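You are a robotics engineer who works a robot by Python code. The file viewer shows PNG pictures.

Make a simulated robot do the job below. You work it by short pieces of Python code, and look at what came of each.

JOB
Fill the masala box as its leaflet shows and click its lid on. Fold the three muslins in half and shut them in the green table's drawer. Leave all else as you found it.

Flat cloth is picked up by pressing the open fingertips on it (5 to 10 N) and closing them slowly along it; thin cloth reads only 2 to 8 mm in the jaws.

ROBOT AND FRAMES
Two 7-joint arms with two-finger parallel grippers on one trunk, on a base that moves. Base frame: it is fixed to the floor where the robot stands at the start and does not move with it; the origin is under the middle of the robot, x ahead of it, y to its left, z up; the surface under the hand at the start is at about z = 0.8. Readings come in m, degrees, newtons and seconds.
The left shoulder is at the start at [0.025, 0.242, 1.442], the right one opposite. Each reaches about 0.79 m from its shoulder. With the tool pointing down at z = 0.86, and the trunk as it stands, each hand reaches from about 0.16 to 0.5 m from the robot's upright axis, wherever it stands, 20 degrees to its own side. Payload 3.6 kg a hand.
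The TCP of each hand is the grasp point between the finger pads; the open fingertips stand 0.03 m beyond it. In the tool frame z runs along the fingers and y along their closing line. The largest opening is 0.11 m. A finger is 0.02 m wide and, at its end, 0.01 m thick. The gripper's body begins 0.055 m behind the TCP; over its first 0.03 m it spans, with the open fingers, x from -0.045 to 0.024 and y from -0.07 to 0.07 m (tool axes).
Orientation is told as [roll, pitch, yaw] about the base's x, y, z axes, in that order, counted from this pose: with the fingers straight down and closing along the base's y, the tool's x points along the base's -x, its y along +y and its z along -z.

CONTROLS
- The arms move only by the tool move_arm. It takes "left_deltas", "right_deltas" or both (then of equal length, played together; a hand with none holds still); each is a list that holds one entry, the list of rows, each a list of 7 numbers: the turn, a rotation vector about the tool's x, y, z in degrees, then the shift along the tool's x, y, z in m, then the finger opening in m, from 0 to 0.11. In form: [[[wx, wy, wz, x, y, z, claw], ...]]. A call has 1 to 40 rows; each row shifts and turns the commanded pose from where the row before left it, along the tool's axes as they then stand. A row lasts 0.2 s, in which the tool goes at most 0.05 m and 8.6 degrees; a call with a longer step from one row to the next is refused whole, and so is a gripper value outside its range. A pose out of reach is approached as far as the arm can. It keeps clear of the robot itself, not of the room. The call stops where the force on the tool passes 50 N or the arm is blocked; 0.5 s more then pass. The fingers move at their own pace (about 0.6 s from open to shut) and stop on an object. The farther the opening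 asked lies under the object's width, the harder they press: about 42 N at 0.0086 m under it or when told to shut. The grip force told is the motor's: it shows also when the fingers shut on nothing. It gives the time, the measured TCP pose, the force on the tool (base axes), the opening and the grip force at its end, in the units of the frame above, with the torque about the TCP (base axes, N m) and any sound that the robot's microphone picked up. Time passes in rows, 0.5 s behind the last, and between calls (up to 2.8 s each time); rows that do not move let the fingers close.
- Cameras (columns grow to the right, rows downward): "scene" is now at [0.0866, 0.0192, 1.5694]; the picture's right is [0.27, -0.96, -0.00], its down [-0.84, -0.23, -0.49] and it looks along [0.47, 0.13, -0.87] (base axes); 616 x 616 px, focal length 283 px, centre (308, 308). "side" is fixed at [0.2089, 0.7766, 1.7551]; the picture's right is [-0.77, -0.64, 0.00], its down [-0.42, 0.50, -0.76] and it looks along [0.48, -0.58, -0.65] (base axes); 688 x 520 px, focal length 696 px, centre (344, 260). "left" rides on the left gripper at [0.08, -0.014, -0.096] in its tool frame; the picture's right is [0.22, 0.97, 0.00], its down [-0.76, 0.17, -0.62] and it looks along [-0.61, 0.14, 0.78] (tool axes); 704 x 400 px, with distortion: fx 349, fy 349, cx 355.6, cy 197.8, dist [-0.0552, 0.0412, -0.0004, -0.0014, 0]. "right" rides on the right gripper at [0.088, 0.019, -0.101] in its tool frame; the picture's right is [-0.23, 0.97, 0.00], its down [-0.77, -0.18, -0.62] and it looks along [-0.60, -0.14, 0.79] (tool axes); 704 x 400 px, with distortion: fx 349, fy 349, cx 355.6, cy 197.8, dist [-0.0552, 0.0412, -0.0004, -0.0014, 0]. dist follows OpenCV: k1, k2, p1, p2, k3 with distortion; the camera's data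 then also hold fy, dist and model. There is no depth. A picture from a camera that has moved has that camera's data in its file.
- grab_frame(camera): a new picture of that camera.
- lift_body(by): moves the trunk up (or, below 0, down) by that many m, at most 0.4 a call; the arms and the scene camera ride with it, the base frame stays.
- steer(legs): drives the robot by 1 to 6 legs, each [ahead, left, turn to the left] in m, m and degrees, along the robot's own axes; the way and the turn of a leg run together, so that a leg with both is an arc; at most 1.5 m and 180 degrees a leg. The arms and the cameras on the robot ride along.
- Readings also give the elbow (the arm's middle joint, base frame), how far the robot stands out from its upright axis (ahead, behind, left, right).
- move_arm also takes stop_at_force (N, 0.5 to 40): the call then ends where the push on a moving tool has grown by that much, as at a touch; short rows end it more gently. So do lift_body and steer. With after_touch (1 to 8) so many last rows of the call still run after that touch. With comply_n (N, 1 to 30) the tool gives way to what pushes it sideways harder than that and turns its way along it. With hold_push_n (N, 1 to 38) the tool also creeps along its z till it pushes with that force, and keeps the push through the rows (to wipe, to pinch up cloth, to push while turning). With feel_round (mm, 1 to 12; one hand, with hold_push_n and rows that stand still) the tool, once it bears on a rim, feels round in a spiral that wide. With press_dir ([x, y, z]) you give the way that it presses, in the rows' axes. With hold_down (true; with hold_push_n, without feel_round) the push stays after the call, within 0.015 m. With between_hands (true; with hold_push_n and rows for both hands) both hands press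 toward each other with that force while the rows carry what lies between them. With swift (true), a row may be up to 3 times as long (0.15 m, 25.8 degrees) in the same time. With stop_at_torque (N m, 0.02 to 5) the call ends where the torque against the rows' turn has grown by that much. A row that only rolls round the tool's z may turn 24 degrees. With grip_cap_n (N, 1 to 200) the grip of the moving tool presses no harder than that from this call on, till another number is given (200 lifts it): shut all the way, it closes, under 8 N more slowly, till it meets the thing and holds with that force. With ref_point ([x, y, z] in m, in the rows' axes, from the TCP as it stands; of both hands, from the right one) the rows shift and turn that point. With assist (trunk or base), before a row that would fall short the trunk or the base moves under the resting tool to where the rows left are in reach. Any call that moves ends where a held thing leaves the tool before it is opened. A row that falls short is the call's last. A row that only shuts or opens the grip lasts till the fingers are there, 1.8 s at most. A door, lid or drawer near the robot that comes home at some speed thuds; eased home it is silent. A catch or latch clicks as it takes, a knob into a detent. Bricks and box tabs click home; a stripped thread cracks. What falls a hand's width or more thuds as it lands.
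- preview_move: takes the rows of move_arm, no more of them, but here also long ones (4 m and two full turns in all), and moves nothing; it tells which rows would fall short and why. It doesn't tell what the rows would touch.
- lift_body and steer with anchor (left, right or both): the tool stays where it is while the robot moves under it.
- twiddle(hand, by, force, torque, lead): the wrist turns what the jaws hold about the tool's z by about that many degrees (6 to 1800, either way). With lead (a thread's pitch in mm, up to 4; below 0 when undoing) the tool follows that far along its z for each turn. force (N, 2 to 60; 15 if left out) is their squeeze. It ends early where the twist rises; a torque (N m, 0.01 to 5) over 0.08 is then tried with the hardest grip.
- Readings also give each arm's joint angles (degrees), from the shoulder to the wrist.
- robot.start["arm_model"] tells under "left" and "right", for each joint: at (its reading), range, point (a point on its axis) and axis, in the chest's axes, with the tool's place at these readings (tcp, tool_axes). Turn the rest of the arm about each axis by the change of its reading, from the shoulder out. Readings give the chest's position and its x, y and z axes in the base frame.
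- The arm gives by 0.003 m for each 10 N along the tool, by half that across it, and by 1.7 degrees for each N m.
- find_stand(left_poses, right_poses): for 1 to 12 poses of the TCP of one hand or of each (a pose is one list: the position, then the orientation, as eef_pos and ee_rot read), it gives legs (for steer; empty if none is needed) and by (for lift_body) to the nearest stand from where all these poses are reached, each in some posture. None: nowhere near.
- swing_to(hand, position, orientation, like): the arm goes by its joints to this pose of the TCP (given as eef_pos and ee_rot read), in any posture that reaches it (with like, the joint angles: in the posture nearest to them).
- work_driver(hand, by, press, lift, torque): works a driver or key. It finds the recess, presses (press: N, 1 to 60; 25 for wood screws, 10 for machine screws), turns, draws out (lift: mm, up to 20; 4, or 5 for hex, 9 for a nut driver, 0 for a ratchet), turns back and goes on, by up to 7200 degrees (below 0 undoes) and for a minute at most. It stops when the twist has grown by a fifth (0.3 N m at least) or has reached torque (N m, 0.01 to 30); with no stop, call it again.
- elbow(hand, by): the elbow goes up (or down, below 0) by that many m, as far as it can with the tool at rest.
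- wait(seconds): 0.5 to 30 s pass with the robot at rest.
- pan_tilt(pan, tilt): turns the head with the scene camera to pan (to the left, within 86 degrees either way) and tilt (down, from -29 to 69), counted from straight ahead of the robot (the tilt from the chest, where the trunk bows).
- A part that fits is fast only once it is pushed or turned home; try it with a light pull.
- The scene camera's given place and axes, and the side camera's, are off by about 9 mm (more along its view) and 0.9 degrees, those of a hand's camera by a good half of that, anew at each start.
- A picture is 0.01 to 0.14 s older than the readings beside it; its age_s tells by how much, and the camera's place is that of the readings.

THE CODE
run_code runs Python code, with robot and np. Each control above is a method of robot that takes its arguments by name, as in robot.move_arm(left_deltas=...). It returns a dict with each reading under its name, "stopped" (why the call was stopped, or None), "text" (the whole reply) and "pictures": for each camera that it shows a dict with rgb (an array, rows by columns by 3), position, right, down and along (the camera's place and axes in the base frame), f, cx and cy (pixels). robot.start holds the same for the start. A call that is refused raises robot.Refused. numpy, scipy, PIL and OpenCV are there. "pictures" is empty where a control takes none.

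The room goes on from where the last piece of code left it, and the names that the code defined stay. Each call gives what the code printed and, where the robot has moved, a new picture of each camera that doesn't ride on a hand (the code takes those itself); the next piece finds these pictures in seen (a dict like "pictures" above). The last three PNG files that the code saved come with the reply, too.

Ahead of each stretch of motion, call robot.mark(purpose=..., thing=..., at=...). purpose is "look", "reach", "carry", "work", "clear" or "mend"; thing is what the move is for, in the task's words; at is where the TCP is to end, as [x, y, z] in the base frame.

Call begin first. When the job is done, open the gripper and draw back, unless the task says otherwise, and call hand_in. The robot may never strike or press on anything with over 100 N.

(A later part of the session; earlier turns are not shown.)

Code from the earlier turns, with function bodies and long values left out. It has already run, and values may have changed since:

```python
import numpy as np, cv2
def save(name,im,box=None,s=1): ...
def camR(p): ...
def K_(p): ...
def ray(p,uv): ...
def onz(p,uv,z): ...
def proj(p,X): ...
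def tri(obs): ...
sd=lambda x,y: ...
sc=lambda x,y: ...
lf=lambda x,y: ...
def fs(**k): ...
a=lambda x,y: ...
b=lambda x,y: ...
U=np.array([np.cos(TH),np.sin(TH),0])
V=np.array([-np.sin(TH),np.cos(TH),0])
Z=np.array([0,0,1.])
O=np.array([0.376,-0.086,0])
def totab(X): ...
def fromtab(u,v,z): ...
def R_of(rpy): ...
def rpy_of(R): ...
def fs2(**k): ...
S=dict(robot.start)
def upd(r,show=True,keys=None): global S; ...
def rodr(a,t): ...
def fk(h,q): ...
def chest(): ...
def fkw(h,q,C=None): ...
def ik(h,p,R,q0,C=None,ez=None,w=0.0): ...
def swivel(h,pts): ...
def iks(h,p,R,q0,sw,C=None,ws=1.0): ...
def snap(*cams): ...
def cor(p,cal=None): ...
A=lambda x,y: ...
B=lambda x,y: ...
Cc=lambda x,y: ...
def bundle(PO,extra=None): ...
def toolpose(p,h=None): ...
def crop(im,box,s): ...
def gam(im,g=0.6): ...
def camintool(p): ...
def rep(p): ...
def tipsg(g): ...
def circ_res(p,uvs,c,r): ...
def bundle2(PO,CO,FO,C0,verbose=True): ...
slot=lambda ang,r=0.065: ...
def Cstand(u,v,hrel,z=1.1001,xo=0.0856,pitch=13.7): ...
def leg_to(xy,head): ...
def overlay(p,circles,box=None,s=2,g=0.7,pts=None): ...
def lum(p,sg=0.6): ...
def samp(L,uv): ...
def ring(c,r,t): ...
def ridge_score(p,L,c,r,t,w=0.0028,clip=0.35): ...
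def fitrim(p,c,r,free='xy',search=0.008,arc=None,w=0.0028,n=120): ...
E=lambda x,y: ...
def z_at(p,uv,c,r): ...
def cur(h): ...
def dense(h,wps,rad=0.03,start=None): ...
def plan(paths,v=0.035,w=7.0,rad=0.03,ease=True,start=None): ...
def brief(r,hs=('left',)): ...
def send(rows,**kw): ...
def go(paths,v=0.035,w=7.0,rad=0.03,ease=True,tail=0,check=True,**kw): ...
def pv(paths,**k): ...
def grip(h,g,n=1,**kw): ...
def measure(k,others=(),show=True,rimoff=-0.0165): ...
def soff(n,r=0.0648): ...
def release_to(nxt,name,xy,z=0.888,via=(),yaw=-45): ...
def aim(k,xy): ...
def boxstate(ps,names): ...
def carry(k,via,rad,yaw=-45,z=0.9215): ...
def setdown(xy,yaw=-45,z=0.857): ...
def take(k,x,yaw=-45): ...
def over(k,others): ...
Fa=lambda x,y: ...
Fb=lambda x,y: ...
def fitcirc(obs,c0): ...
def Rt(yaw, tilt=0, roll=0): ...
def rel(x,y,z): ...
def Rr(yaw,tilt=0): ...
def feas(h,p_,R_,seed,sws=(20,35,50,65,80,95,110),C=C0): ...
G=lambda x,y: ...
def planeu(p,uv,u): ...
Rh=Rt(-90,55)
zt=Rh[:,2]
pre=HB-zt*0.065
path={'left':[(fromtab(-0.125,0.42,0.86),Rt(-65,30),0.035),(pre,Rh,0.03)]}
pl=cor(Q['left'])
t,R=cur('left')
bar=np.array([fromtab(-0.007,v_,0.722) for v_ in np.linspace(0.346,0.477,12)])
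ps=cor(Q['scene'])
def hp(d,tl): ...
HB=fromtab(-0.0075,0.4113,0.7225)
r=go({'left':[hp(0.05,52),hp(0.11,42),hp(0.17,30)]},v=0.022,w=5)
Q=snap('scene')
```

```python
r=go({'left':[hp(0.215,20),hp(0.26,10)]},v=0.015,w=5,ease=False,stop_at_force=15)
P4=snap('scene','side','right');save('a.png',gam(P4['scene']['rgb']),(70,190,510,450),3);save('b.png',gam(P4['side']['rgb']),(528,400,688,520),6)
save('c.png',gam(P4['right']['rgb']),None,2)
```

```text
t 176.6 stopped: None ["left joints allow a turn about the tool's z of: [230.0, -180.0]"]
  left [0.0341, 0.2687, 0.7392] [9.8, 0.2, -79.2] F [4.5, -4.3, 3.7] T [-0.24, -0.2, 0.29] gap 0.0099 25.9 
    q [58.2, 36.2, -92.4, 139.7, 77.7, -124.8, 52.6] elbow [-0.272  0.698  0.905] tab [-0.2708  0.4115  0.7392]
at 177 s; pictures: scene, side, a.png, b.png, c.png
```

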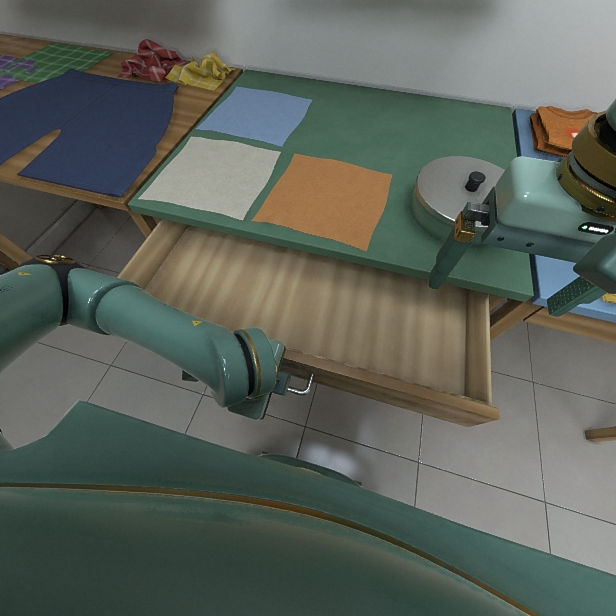

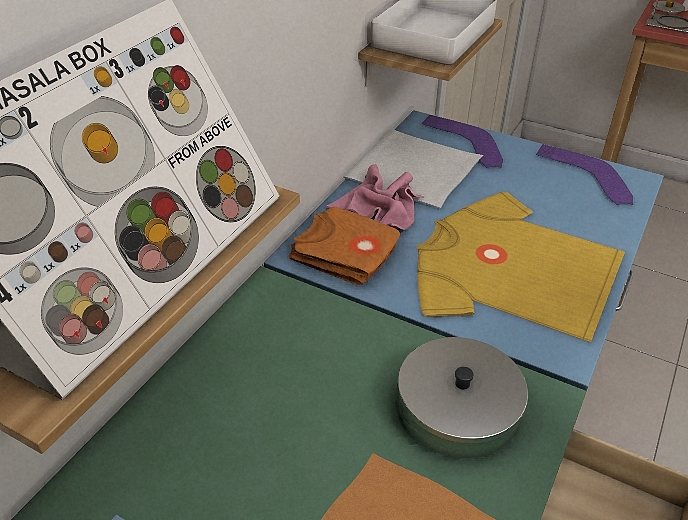

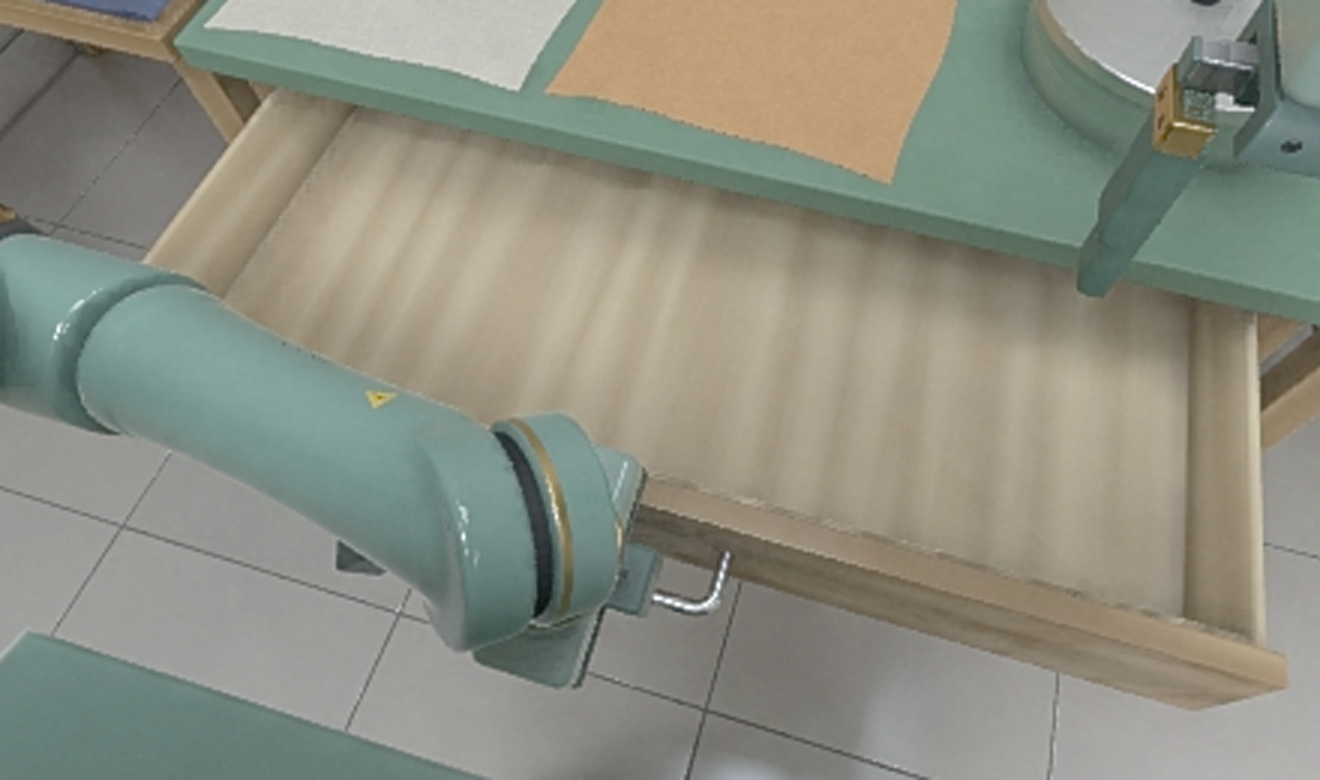

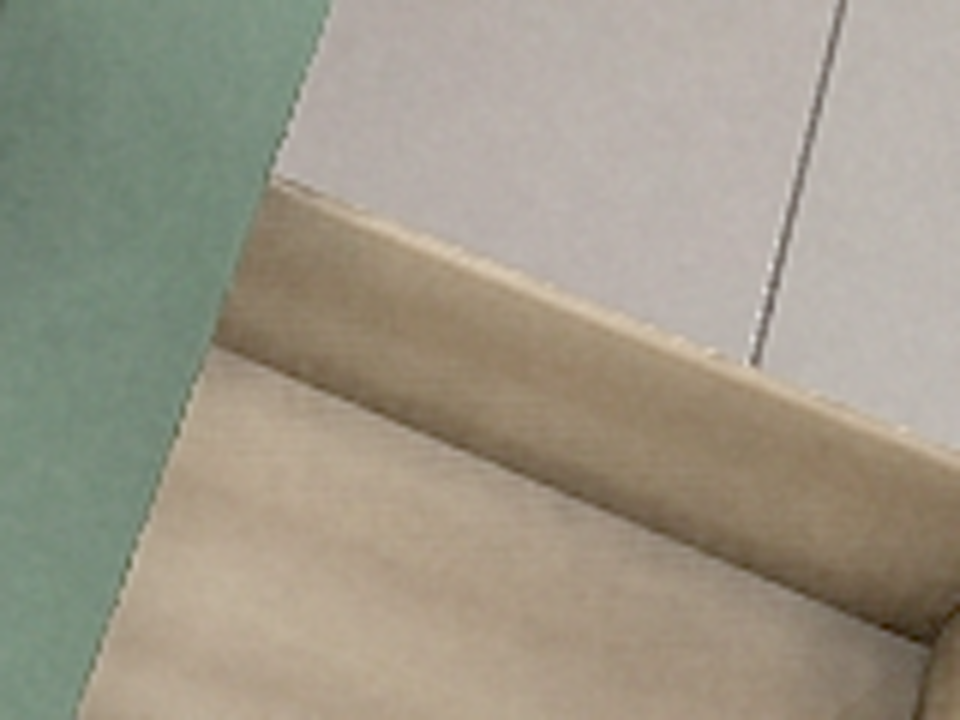

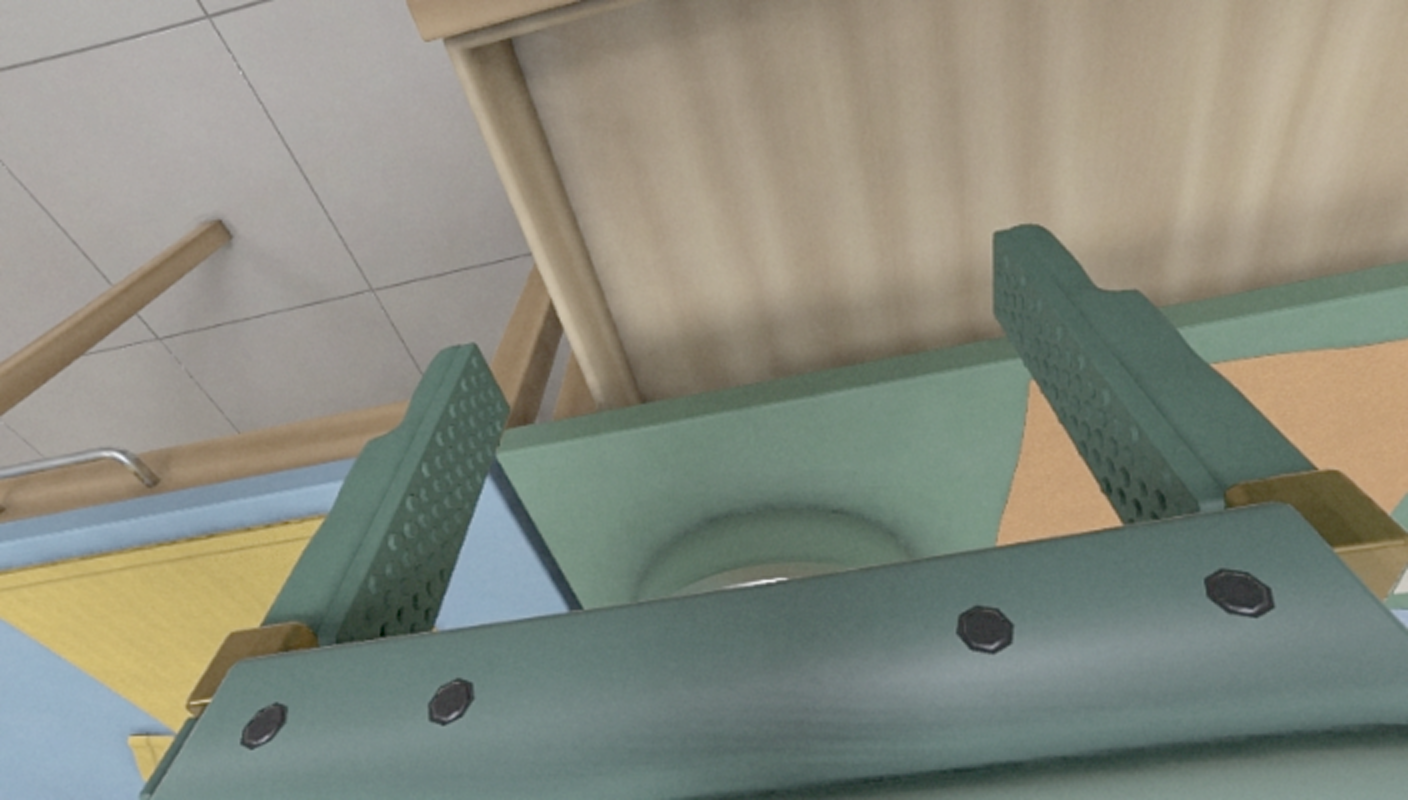

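```python
s4,d4,r4=cor(P4['scene']),cor(P4['side']),cor(P4['right'])
H=lambda x,y:(70+x/3,190+y/3);I_=lambda x,y:(528+x/6,400+y/6)
def line_u(obs):  # line parallel to U seen in several pictures -> (v,z)
    A=[];b_=[]
    for p,uvs in obs:
        o=totab(p['position'])
        for uv in uvs:
            v=ray(p,uv);d=np.array([v@V,v[2]]);n=np.array([-d[1],d[0]])/np.linalg.norm(d);A.append(n);b_.append(n@o[1:])
    x,*_=np.linalg.lstsq(np.array(A),np.array(b_),rcond=None);return x,np.abs(np.array(A)@x-b_).max()
print('floor right',line_u([(s4,[H(1188,310),H(1184,610)]),(d4,[I_(215,342),I_(925,645)]),(r4,[Cc(515,45),Cc(640,400)])]))
print('wall top right inner',line_u([(s4,[H(1246,320),H(1254,635)]),(d4,[I_(275,190),I_(950,475)]),(r4,[Cc(462,50),Cc(603,405)])]))
print('panel corner',totab(tri([(s4,H(1286,657)),(r4,Cc(425,41))])[0]))
print('floor left',totab(onz(s4,[H(355,107),H(228,297)],0.685)))
print('floor front corner',totab(tri([(d4,I_(930,645)),(r4,Cc(512,40))])[0]),totab(onz(d4,I_(930,645),0.685)))
def topview(p,box,z=0.7985,s=2000,g=0.7):
    u0,u1,v0,v1=box;us=np.arange(u1,u0,-1/s);vs=np.arange(v1,v0,-1/s);uu,vv=np.meshgrid(us,vs,indexing='ij')
    X=O+uu[...,None]*U+vv[...,None]*V+z*Z;uv=proj(p,X.reshape(-1,3)).reshape(*uu.shape,2).astype(np.float32)-0.5
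    im=cv2.remap(gam(p['rgb'],g),uv[...,0],uv[...,1],cv2.INTER_CUBIC)
    for u_ in np.arange(np.ceil(u0*20)/20,u1,0.05):
        y=int((u1-u_)*s);cv2.line(im,(0,y),(12,y),(0,0,0),1);cv2.putText(im,'%.2f'%u_,(14,y+4),0,0.4,(0,0,0))
        for v_ in np.arange(np.ceil(v0*20)/20,v1,0.05): cv2.circle(im,(int((v1-v_)*s),y),1,(255,0,0),-1)
    for v_ in np.arange(np.ceil(v0*20)/20,v1,0.05):
        x_=int((v1-v_)*s);cv2.putText(im,'%.2f'%v_,(x_-14,12),0,0.4,(0,0,0))
    return im
save('a.png',topview(s4,(-0.02,0.6,0.24,0.86)))
```

```text
floor right (array([0.0576, 0.6828]), np.float64(0.00271113972845885))
wall top right inner (array([0.0528, 0.7515]), np.float64(0.001967388487448235))
panel corner [-0.2088  0.0393  0.7549]
floor left [[ 0.0684  0.7674  0.685 ]
 [-0.138   0.7643  0.685 ]]
floor front corner [-0.1966  0.0664  0.7013] [-0.2035  0.0578  0.685 ]
at 177 s; pictures: a.png
```

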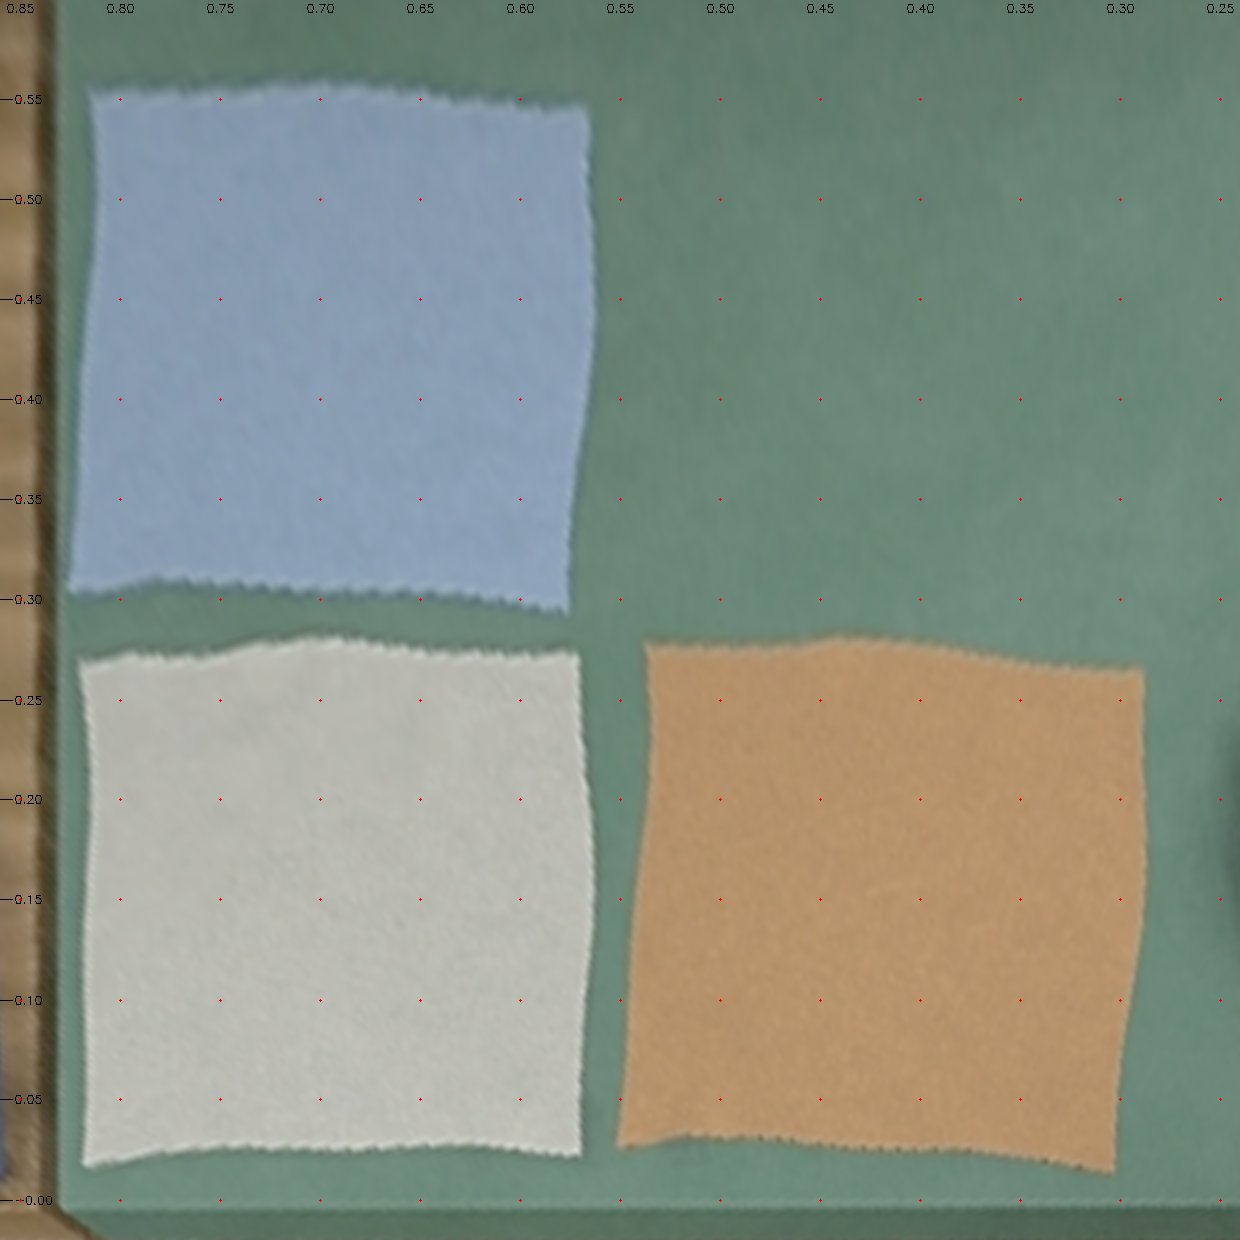

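```python
def basetab(): return totab([*S['robot x, y, heading'][:2],0])[:2]
stand=np.array([-0.49,0.34]);d=stand-basetab();print(d)
PL,PR=(0.1545,0.519),(0.143,0.312);YW=-93.2
robot.mark(purpose='clear',thing="handle of the drawer",at=fromtab(-0.275,0.41,0.80).tolist())
send({'left':[[0,0,0,0,0,0,0.022]]})
t,R=cur('left')
path={'left':[(t-R[:,2]*0.04,None,0.022),(fromtab(-0.25,0.42,0.85),Rt(-90,3),0.03),(fromtab(PL[0]-d[0],PL[1]-d[1],0.875),Rt(YW),0.04)],
 'right':[(fromtab(-0.165,0.168,1.005),Rt(-10),0.10),(fromtab(-0.14,0.17,0.985),Rt(-35),0.08),(fromtab(PR[0]-d[0],PR[1]-d[1],0.875),Rt(YW),0.04)]}
pv(path,rad=[0.01,0.05])
robot.mark(purpose='reach',thing="orange muslin",at=fromtab(*PL,0.832).tolist())
go(path,rad=[0.01,0.05])
```

```text
[0.0692 0.0456]
t 178.1 stopped: None ['left_mean force: [-0.08, -0.31, 0.44]', 'right_mean force: [0.11, 0.24, 0.38]', "left joints allow a turn about the tool's z of: [230.0, -120.0]"]
  left [0.0341, 0.2686, 0.7393] [9.7, 0.1, -78.9] F [0.0, -0.4, -0.1] T [0.04, 0.0, 0.01] gap 0.0217 0.0 
    q [58.3, 36.2, -92.4, 139.7, 78.0, -124.8, 52.8] elbow [-0.272  0.698  0.905] tab [-0.2708  0.4114  0.7393]
17 left hand would fall short: row 3 (row 3: joint 4 at its end (1 is at the shoulder); short by 0.019 m and 1.0 degrees; another posture of the arm reaches the last pose; with assist the robot looks for a place from which the rows are in reach)
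PREVIEW left hand would fall short: row 3 (row 3: joint 4 at its end (1 is at the shoulder); short by 0.019 m and 1.0 degrees; another posture of the arm reaches the last pose; with assist the robot looks for a place from which the rows are in reach)
Traceback (most recent call last):
  File "code60", line 12, in <module>
    go(path,rad=[0.01,0.05])
    ~~^^^^^^^^^^^^^^^^^^^^^^
  File "code21", line 50, in go
    if 'fall short' in t and 'no row' not in t: print('PREVIEW',t);raise RuntimeError('short')
                                                                   ^^^^^^^^^^^^^^^^^^^^^^^^^^^
RuntimeError: short
at 178 s; pictures: scene, side
```

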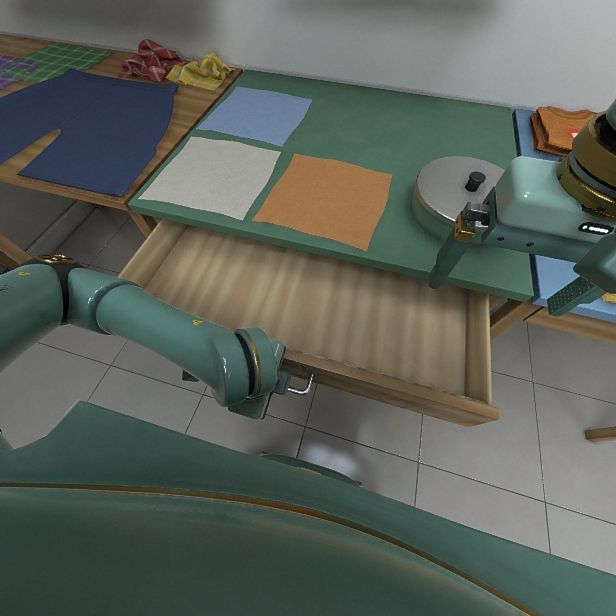

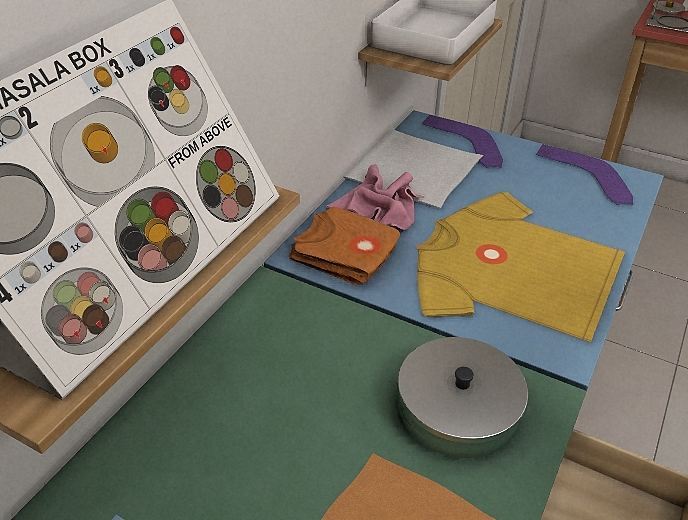

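```python
path={'left':[(fromtab(-0.273,0.378,0.768),Rt(-90,6),0.022),(fromtab(-0.272,0.335,0.825),Rt(-90,0),0.024),(fromtab(-0.17,0.37,0.85),Rt(-92,0),0.03),(fromtab(PL[0]-d[0],PL[1]-d[1],0.875),Rt(YW),0.04)],
 'right':[(fromtab(-0.165,0.16,1.005),Rt(-8),0.10),(fromtab(-0.15,0.14,0.995),Rt(-22),0.09),(fromtab(-0.09,0.16,0.96),Rt(-45),0.07),(fromtab(PR[0]-d[0],PR[1]-d[1],0.875),Rt(YW),0.04)]}
go(path,rad=[0.015,0.015,0.05])
r=robot.steer(legs=[leg_to(fromtab(*stand,0),10.6)]);upd(r,False);brief(r,('left','right'));print(basetab(),S['robot x, y, heading'])
Q=snap('left','right','scene')
def cmark(p,uvs,z=0.7985): return proj(p,np.array([fromtab(u_,v_,z) for u_,v_ in uvs]))
oc=[(0.015,0.303),(0.266,0.289),(0.277,0.537),(0.027,0.552),PL,PR]
for n,f_ in(('left','a.png'),('right','b.png')):
    p_=cor(Q[n]);save(f_,overlay(p_,[],pts=cmark(p_,oc)))
```

```text
t 182.5 stopped: None ["left joints allow a turn about the tool's z of: [160.0, -190.0]", "right joints allow a turn about the tool's z of: [250.0, -100.0]"]
  left [0.3752, 0.3897, 0.872] [-0.4, 0.7, -83.7] F [0.5, -0.2, 0.1] T [0.02, 0.08, 0.0] gap 0.0397 0.0 
    q [83.5, 15.1, -53.6, 58.7, 104.6, -132.4, -13.3] elbow [-0.165  0.597  1.008] tab [0.0867 0.4677 0.872 ]
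  right [0.3999, 0.1897, 0.8762] [0.0, 0.1, -82.6] F [0.9, -0.6, -0.8] T [0.11, 0.14, 0.01] gap 0.04 0.1 
    q [102.5, 1.7, -95.2, 48.6, -119.5, 103.0, -71.6] elbow [-0.143  0.074  1.089] tab [0.0742 0.2666 0.8762]
t 184.4 stopped: None []
  left [0.4369, 0.4424, 0.8723] [-0.4, 0.7, -84.2] F [0.1, -0.5, 0.0] T [0.06, 0.01, 0.0] gap 0.0397 0.1 
    q [83.6, 15.1, -53.6, 58.7, 104.7, -132.4, -13.3] elbow [-0.093  0.64   1.008] tab [0.1571 0.5082 0.8723]
  right [0.4596, 0.2422, 0.8763] [0.0, 0.1, -83.1] F [0.6, -0.7, -1.0] T [0.11, 0.11, 0.01] gap 0.04 0.1 
    q [102.5, 1.7, -95.2, 48.8, -119.5, 103.0, -71.5] elbow [-0.076  0.117  1.089] tab [0.1425 0.3072 0.8763]
[-0.4919  0.3339] [-0.1689, 0.1517, 10.3]
at 184 s; pictures: scene, side, a.png, b.png
```

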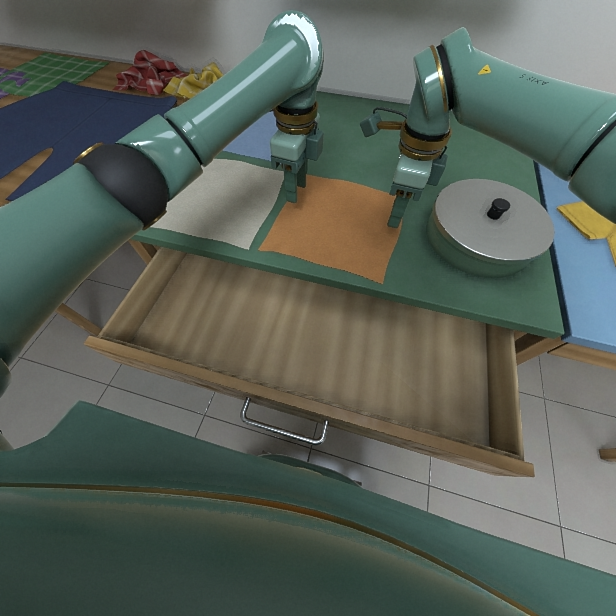

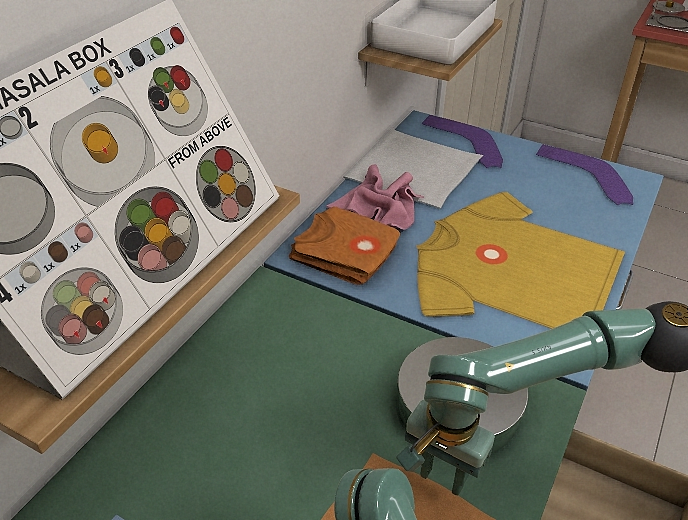

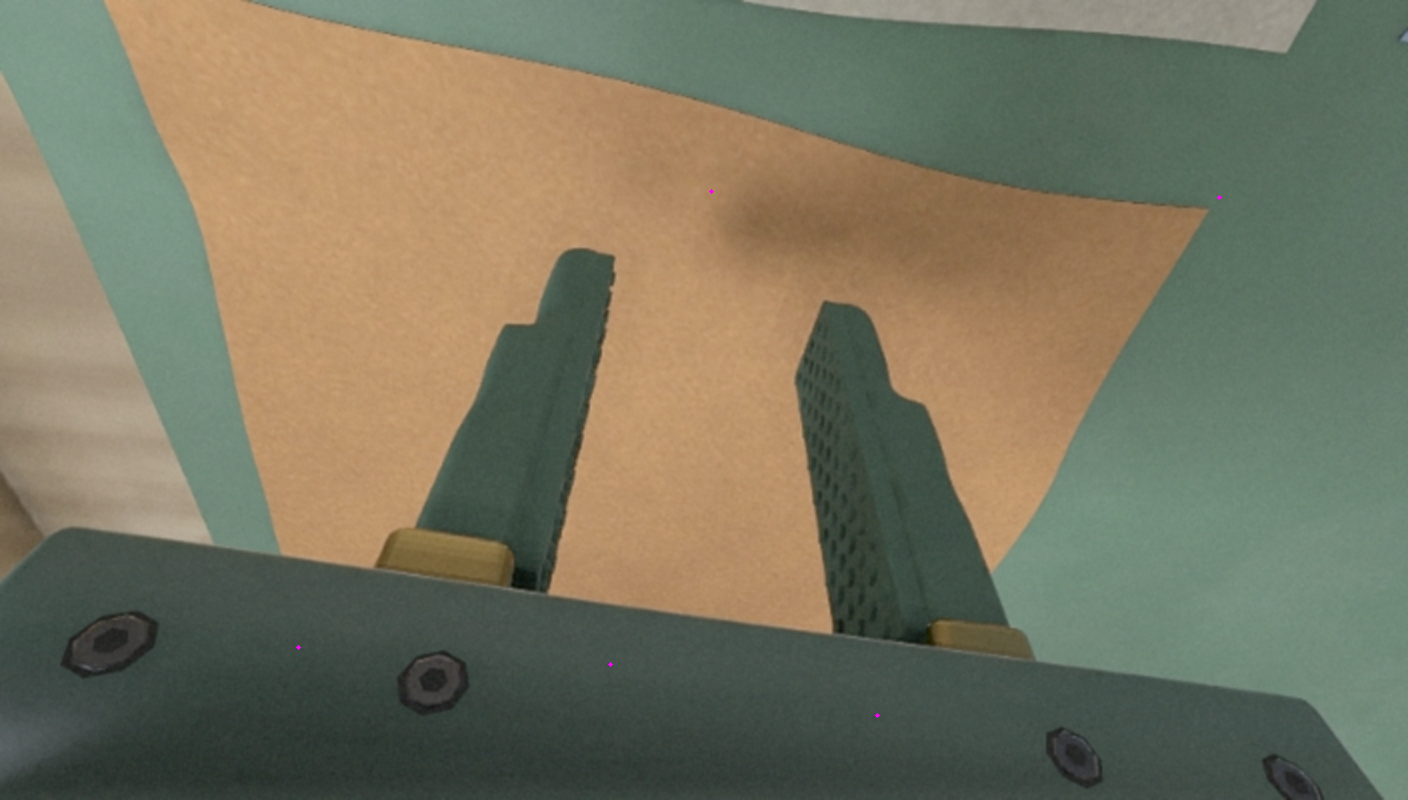

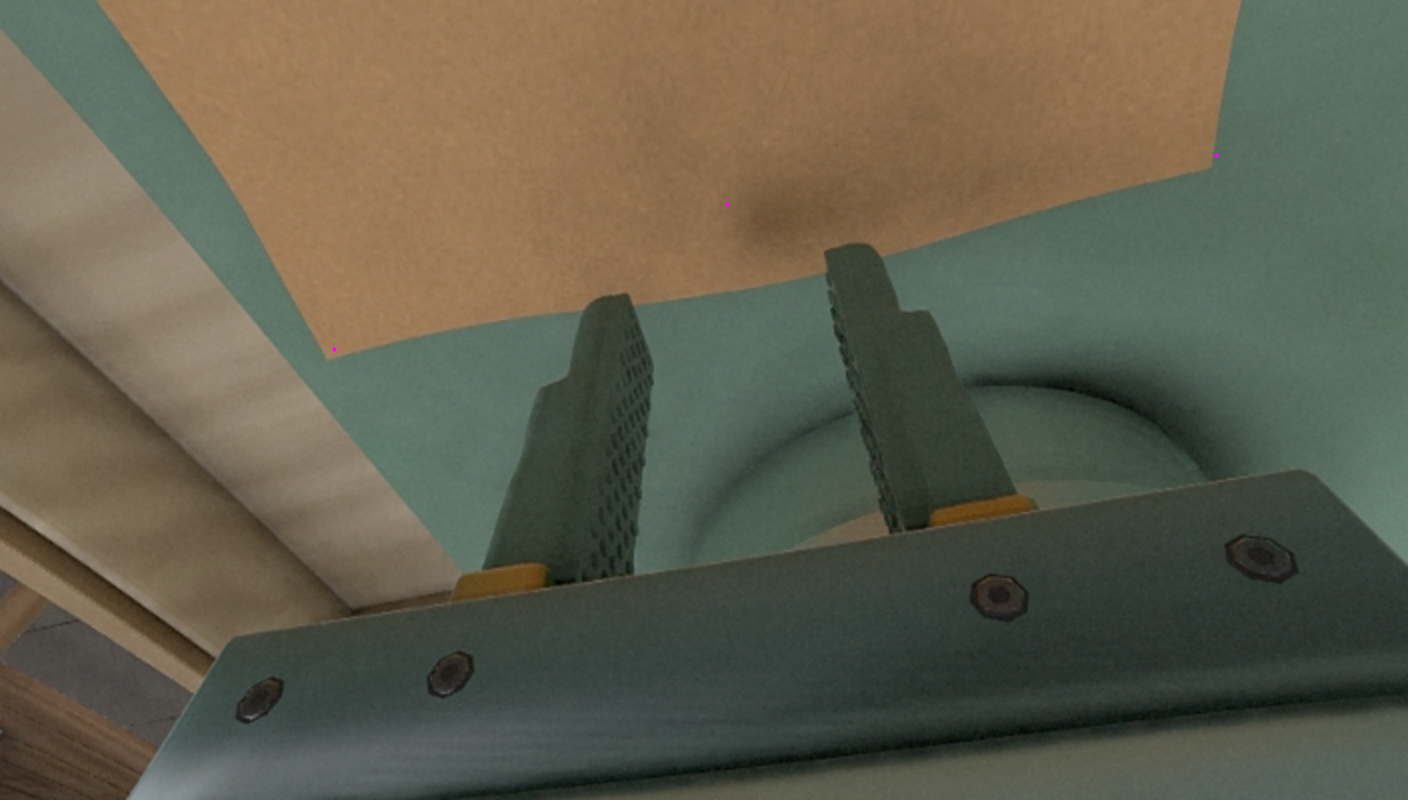

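```python
pl,pr=cor(Q['left']),cor(Q['right'])
print('L far corner',totab(onz(pl,Cc(1209,209),0.7995)),'edge mid',totab(onz(pl,Cc(715,105),0.7995)),'near edge',totab(onz(pl,[Cc(110,10),Cc(197,215)],0.7995)))
print('R corners',totab(onz(pr,[Cc(327,359),Cc(1212,168),Cc(740,291)],0.7995)))
```

```text
L far corner [0.2753 0.5341 0.7995] edge mid [0.1523 0.5391 0.7995] near edge [[0.0261 0.5388 0.7995]
 [0.03   0.4948 0.7995]]
R corners [[0.0115 0.3011 0.7995]
 [0.2648 0.2863 0.7995]
 [0.1392 0.2866 0.7995]]
at 184 s; pictures: none, as the robot has not moved
```

```python
BOTH=('left','right')
def pinch(PL,PR,yw,g0=0.04,n=7):
    go({'left':[(fromtab(*PL,0.85),Rt(yw),g0),(fromtab(*PL,0.836),Rt(yw),g0)],'right':[(fromtab(*PR,0.85),Rt(yw),g0),(fromtab(*PR,0.836),Rt(yw),g0)]},v=0.018,rad=0.006,grip_cap_n=200)
    r=send({h:[[0,0,0,0,0,0,g0]]*5 for h in BOTH},hold_push_n=n)
    return r
def shut(g0=0.04,n=7,hs=BOTH):
    gs=[float(g) for g in np.arange(g0-0.004,0.0039,-0.004)]+[0.0,0.0]
    return send({h:[[0,0,0,0,0,0,g] for g in gs] for h in hs},hold_push_n=n)
def handpics(name='a.png'):
    Q=snap('left','right','scene');save(name,np.vstack([gam(Q['left']['rgb']),gam(Q['right']['rgb'])]),None,1.6);return Q
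PL,PR=(0.152,0.518),(0.141,0.308)
robot.mark(purpose='reach',thing="orange muslin",at=fromtab(*PL,0.832).tolist())
pinch(PL,PR,YW)
if min(S['left_contact_force'][2],S['right_contact_force'][2])>4: shut()
Q=handpics();save('b.png',gam(Q['scene']['rgb']),(230,130,450,310),5)
```

```text
t 186.0 stopped: None ["left joints allow a turn about the tool's z of: [150.0, -190.0]", "right joints allow a turn about the tool's z of: [250.0, -100.0]"]
  left [0.4299, 0.4509, 0.8357] [0.0, 0.1, -82.6] F [0.1, -0.1, 0.1] T [0.0, 0.02, 0.0] gap 0.0397 0.1 
    q [78.9, 17.0, -53.0, 60.7, 99.5, -126.8, -15.9] elbow [-0.103  0.65   0.986] tab [0.1517 0.5178 0.8357]
  right [0.4585, 0.2422, 0.8358] [-0.1, 0.1, -82.6] F [0.9, -0.4, -0.5] T [0.06, 0.15, 0.02] gap 0.04 0.1 
    q [98.3, 1.0, -95.7, 47.1, -120.1, 98.7, -70.7] elbow [-0.077  0.121  1.065] tab [0.1415 0.3074 0.8358]
t 187.2 stopped: None ['left_mean force: [1.73, 0.6, 4.3]', 'right_mean force: [0.65, -0.71, 4.83]', "left joints allow a turn about the tool's z of: [150.0, -190.0]", "right joints allow a turn about the tool's z of: [250.0, -100.0]"]
  left [0.4299, 0.451, 0.8318] [0.2, 0.2, -82.6] F [2.8, 1.5, 6.4] T [0.12, -0.03, -0.02] gap 0.0397 0.1 
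    q [78.6, 16.8, -52.9, 60.2, 98.4, -125.8, -16.9] elbow [-0.103  0.649  0.984] tab [0.1518 0.5179 0.8318]
  right [0.458, 0.2423, 0.833] [0.1, 0.1, -82.6] F [-0.5, -2.2, 7.6] T [0.02, 0.06, 0.0] gap 0.04 0.1 
    q [97.9, 0.8, -95.8, 46.6, -120.1, 98.2, -70.7] elbow [-0.078  0.123  1.063] tab [0.141  0.3076 0.833 ]
t 192.0 stopped: None ['left_mean force: [-0.36, 0.35, 6.92]', 'right_mean force: [0.64, -0.88, 6.89]', "left joints allow a turn about the tool's z of: [150.0, -190.0]", "right joints allow a turn about the tool's z of: [250.0, -100.0]"]
  left [0.4301, 0.4504, 0.8319] [0.3, 0.1, -82.8] F [-0.3, 0.6, 8.8] T [0.02, 0.07, 0.0] gap 0.0 32.5 
    q [78.5, 16.8, -52.9, 60.3, 98.3, -125.6, -17.1] elbow [-0.103  0.649  0.984] tab [0.1518 0.5173 0.8319]
  right [0.4575, 0.2426, 0.833] [0.3, 0.0, -82.7] F [0.3, -1.1, 5.9] T [0.04, 0.13, 0.0] gap 0.0019 42.3 
    q [98.0, 0.8, -96.0, 46.9, -120.1, 98.1, -70.3] elbow [-0.078  0.122  1.064] tab [0.1406 0.308  0.833 ]
at 192 s; pictures: scene, side, a.png, b.png
```

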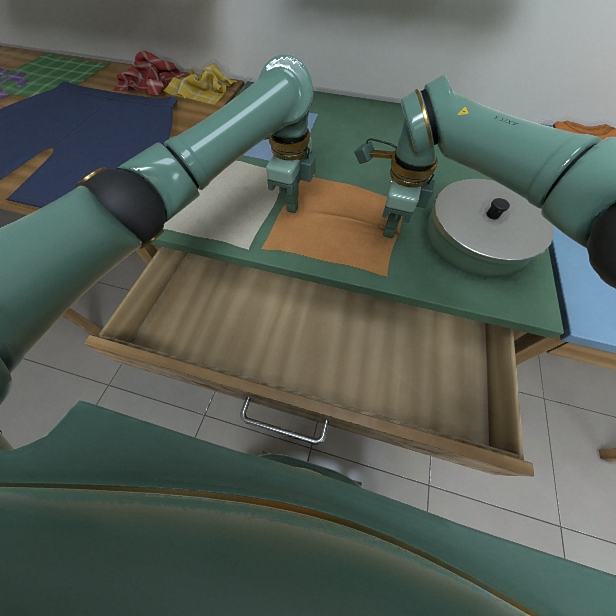

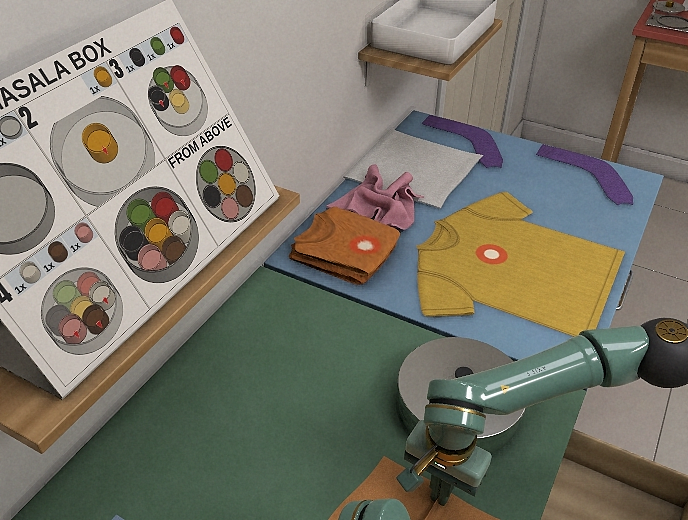

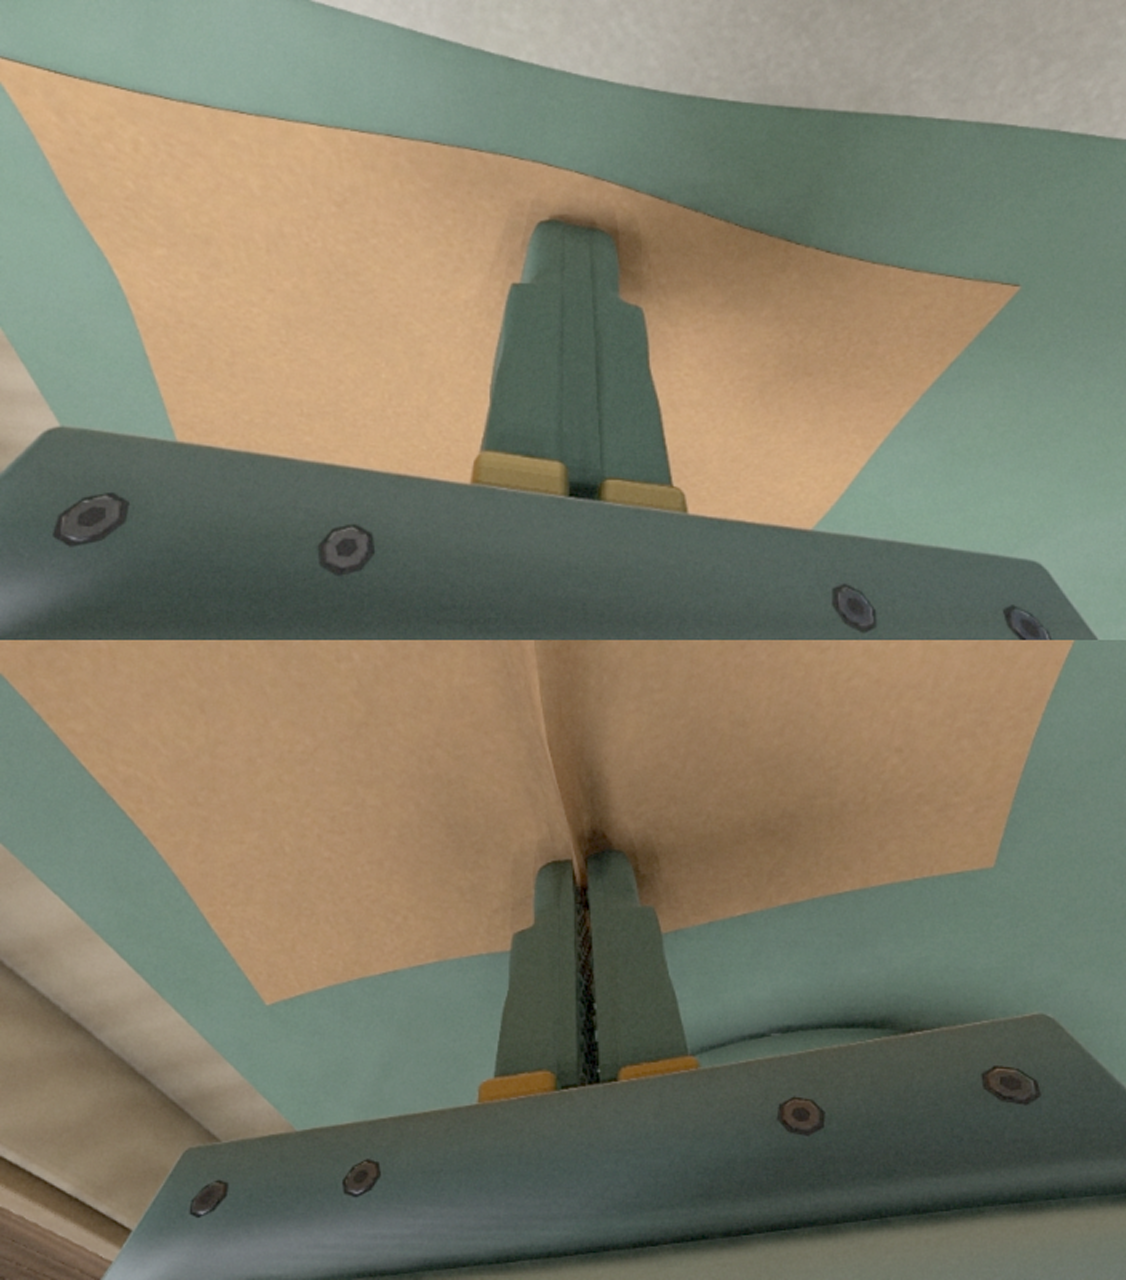

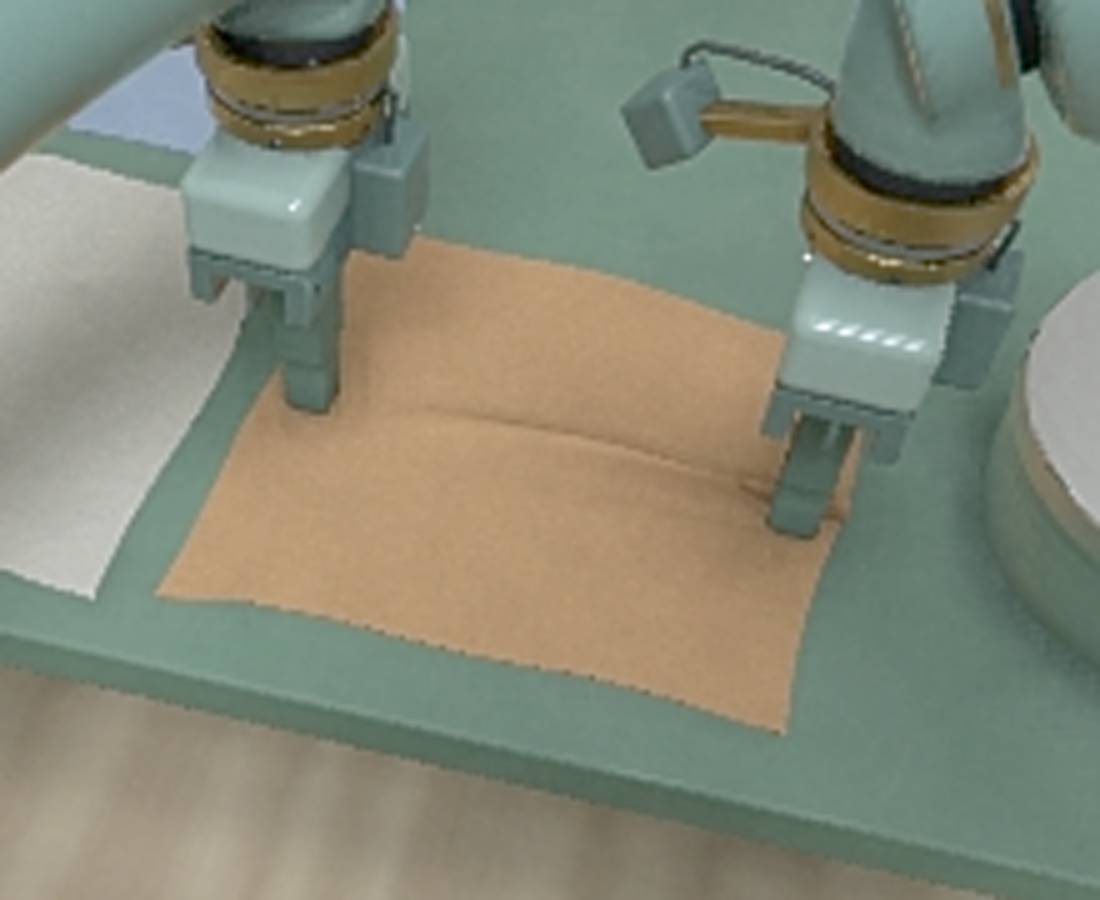

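```python
pl,pr=cor(Q['left']),cor(Q['right'])
Lp=lambda x,y:(x/1.6,y/1.6);Rp=lambda x,y:(x/1.6,y/1.6-400)
print('L',totab(onz(pl,[Lp(1020,286),Lp(570,172),Lp(8,95),Lp(115,265)],0.7995)))
print('R',totab(onz(pr,[Rp(268,1004),Rp(995,866)],0.7995)))
save('a.png',topview(cor(Q['scene']),(-0.02,0.31,0.25,0.60),s=3000))
save('b.png',gam(Q['right']['rgb']),(290,60,440,210),7)
```

```text
L [[0.2726 0.5294 0.7995]
 [0.148  0.5397 0.7995]
 [0.0298 0.5362 0.7995]
 [0.037  0.4951 0.7995]]
R [[0.0304 0.2951 0.7995]
 [0.2476 0.2822 0.7995]]
at 192 s; pictures: a.png, b.png
```

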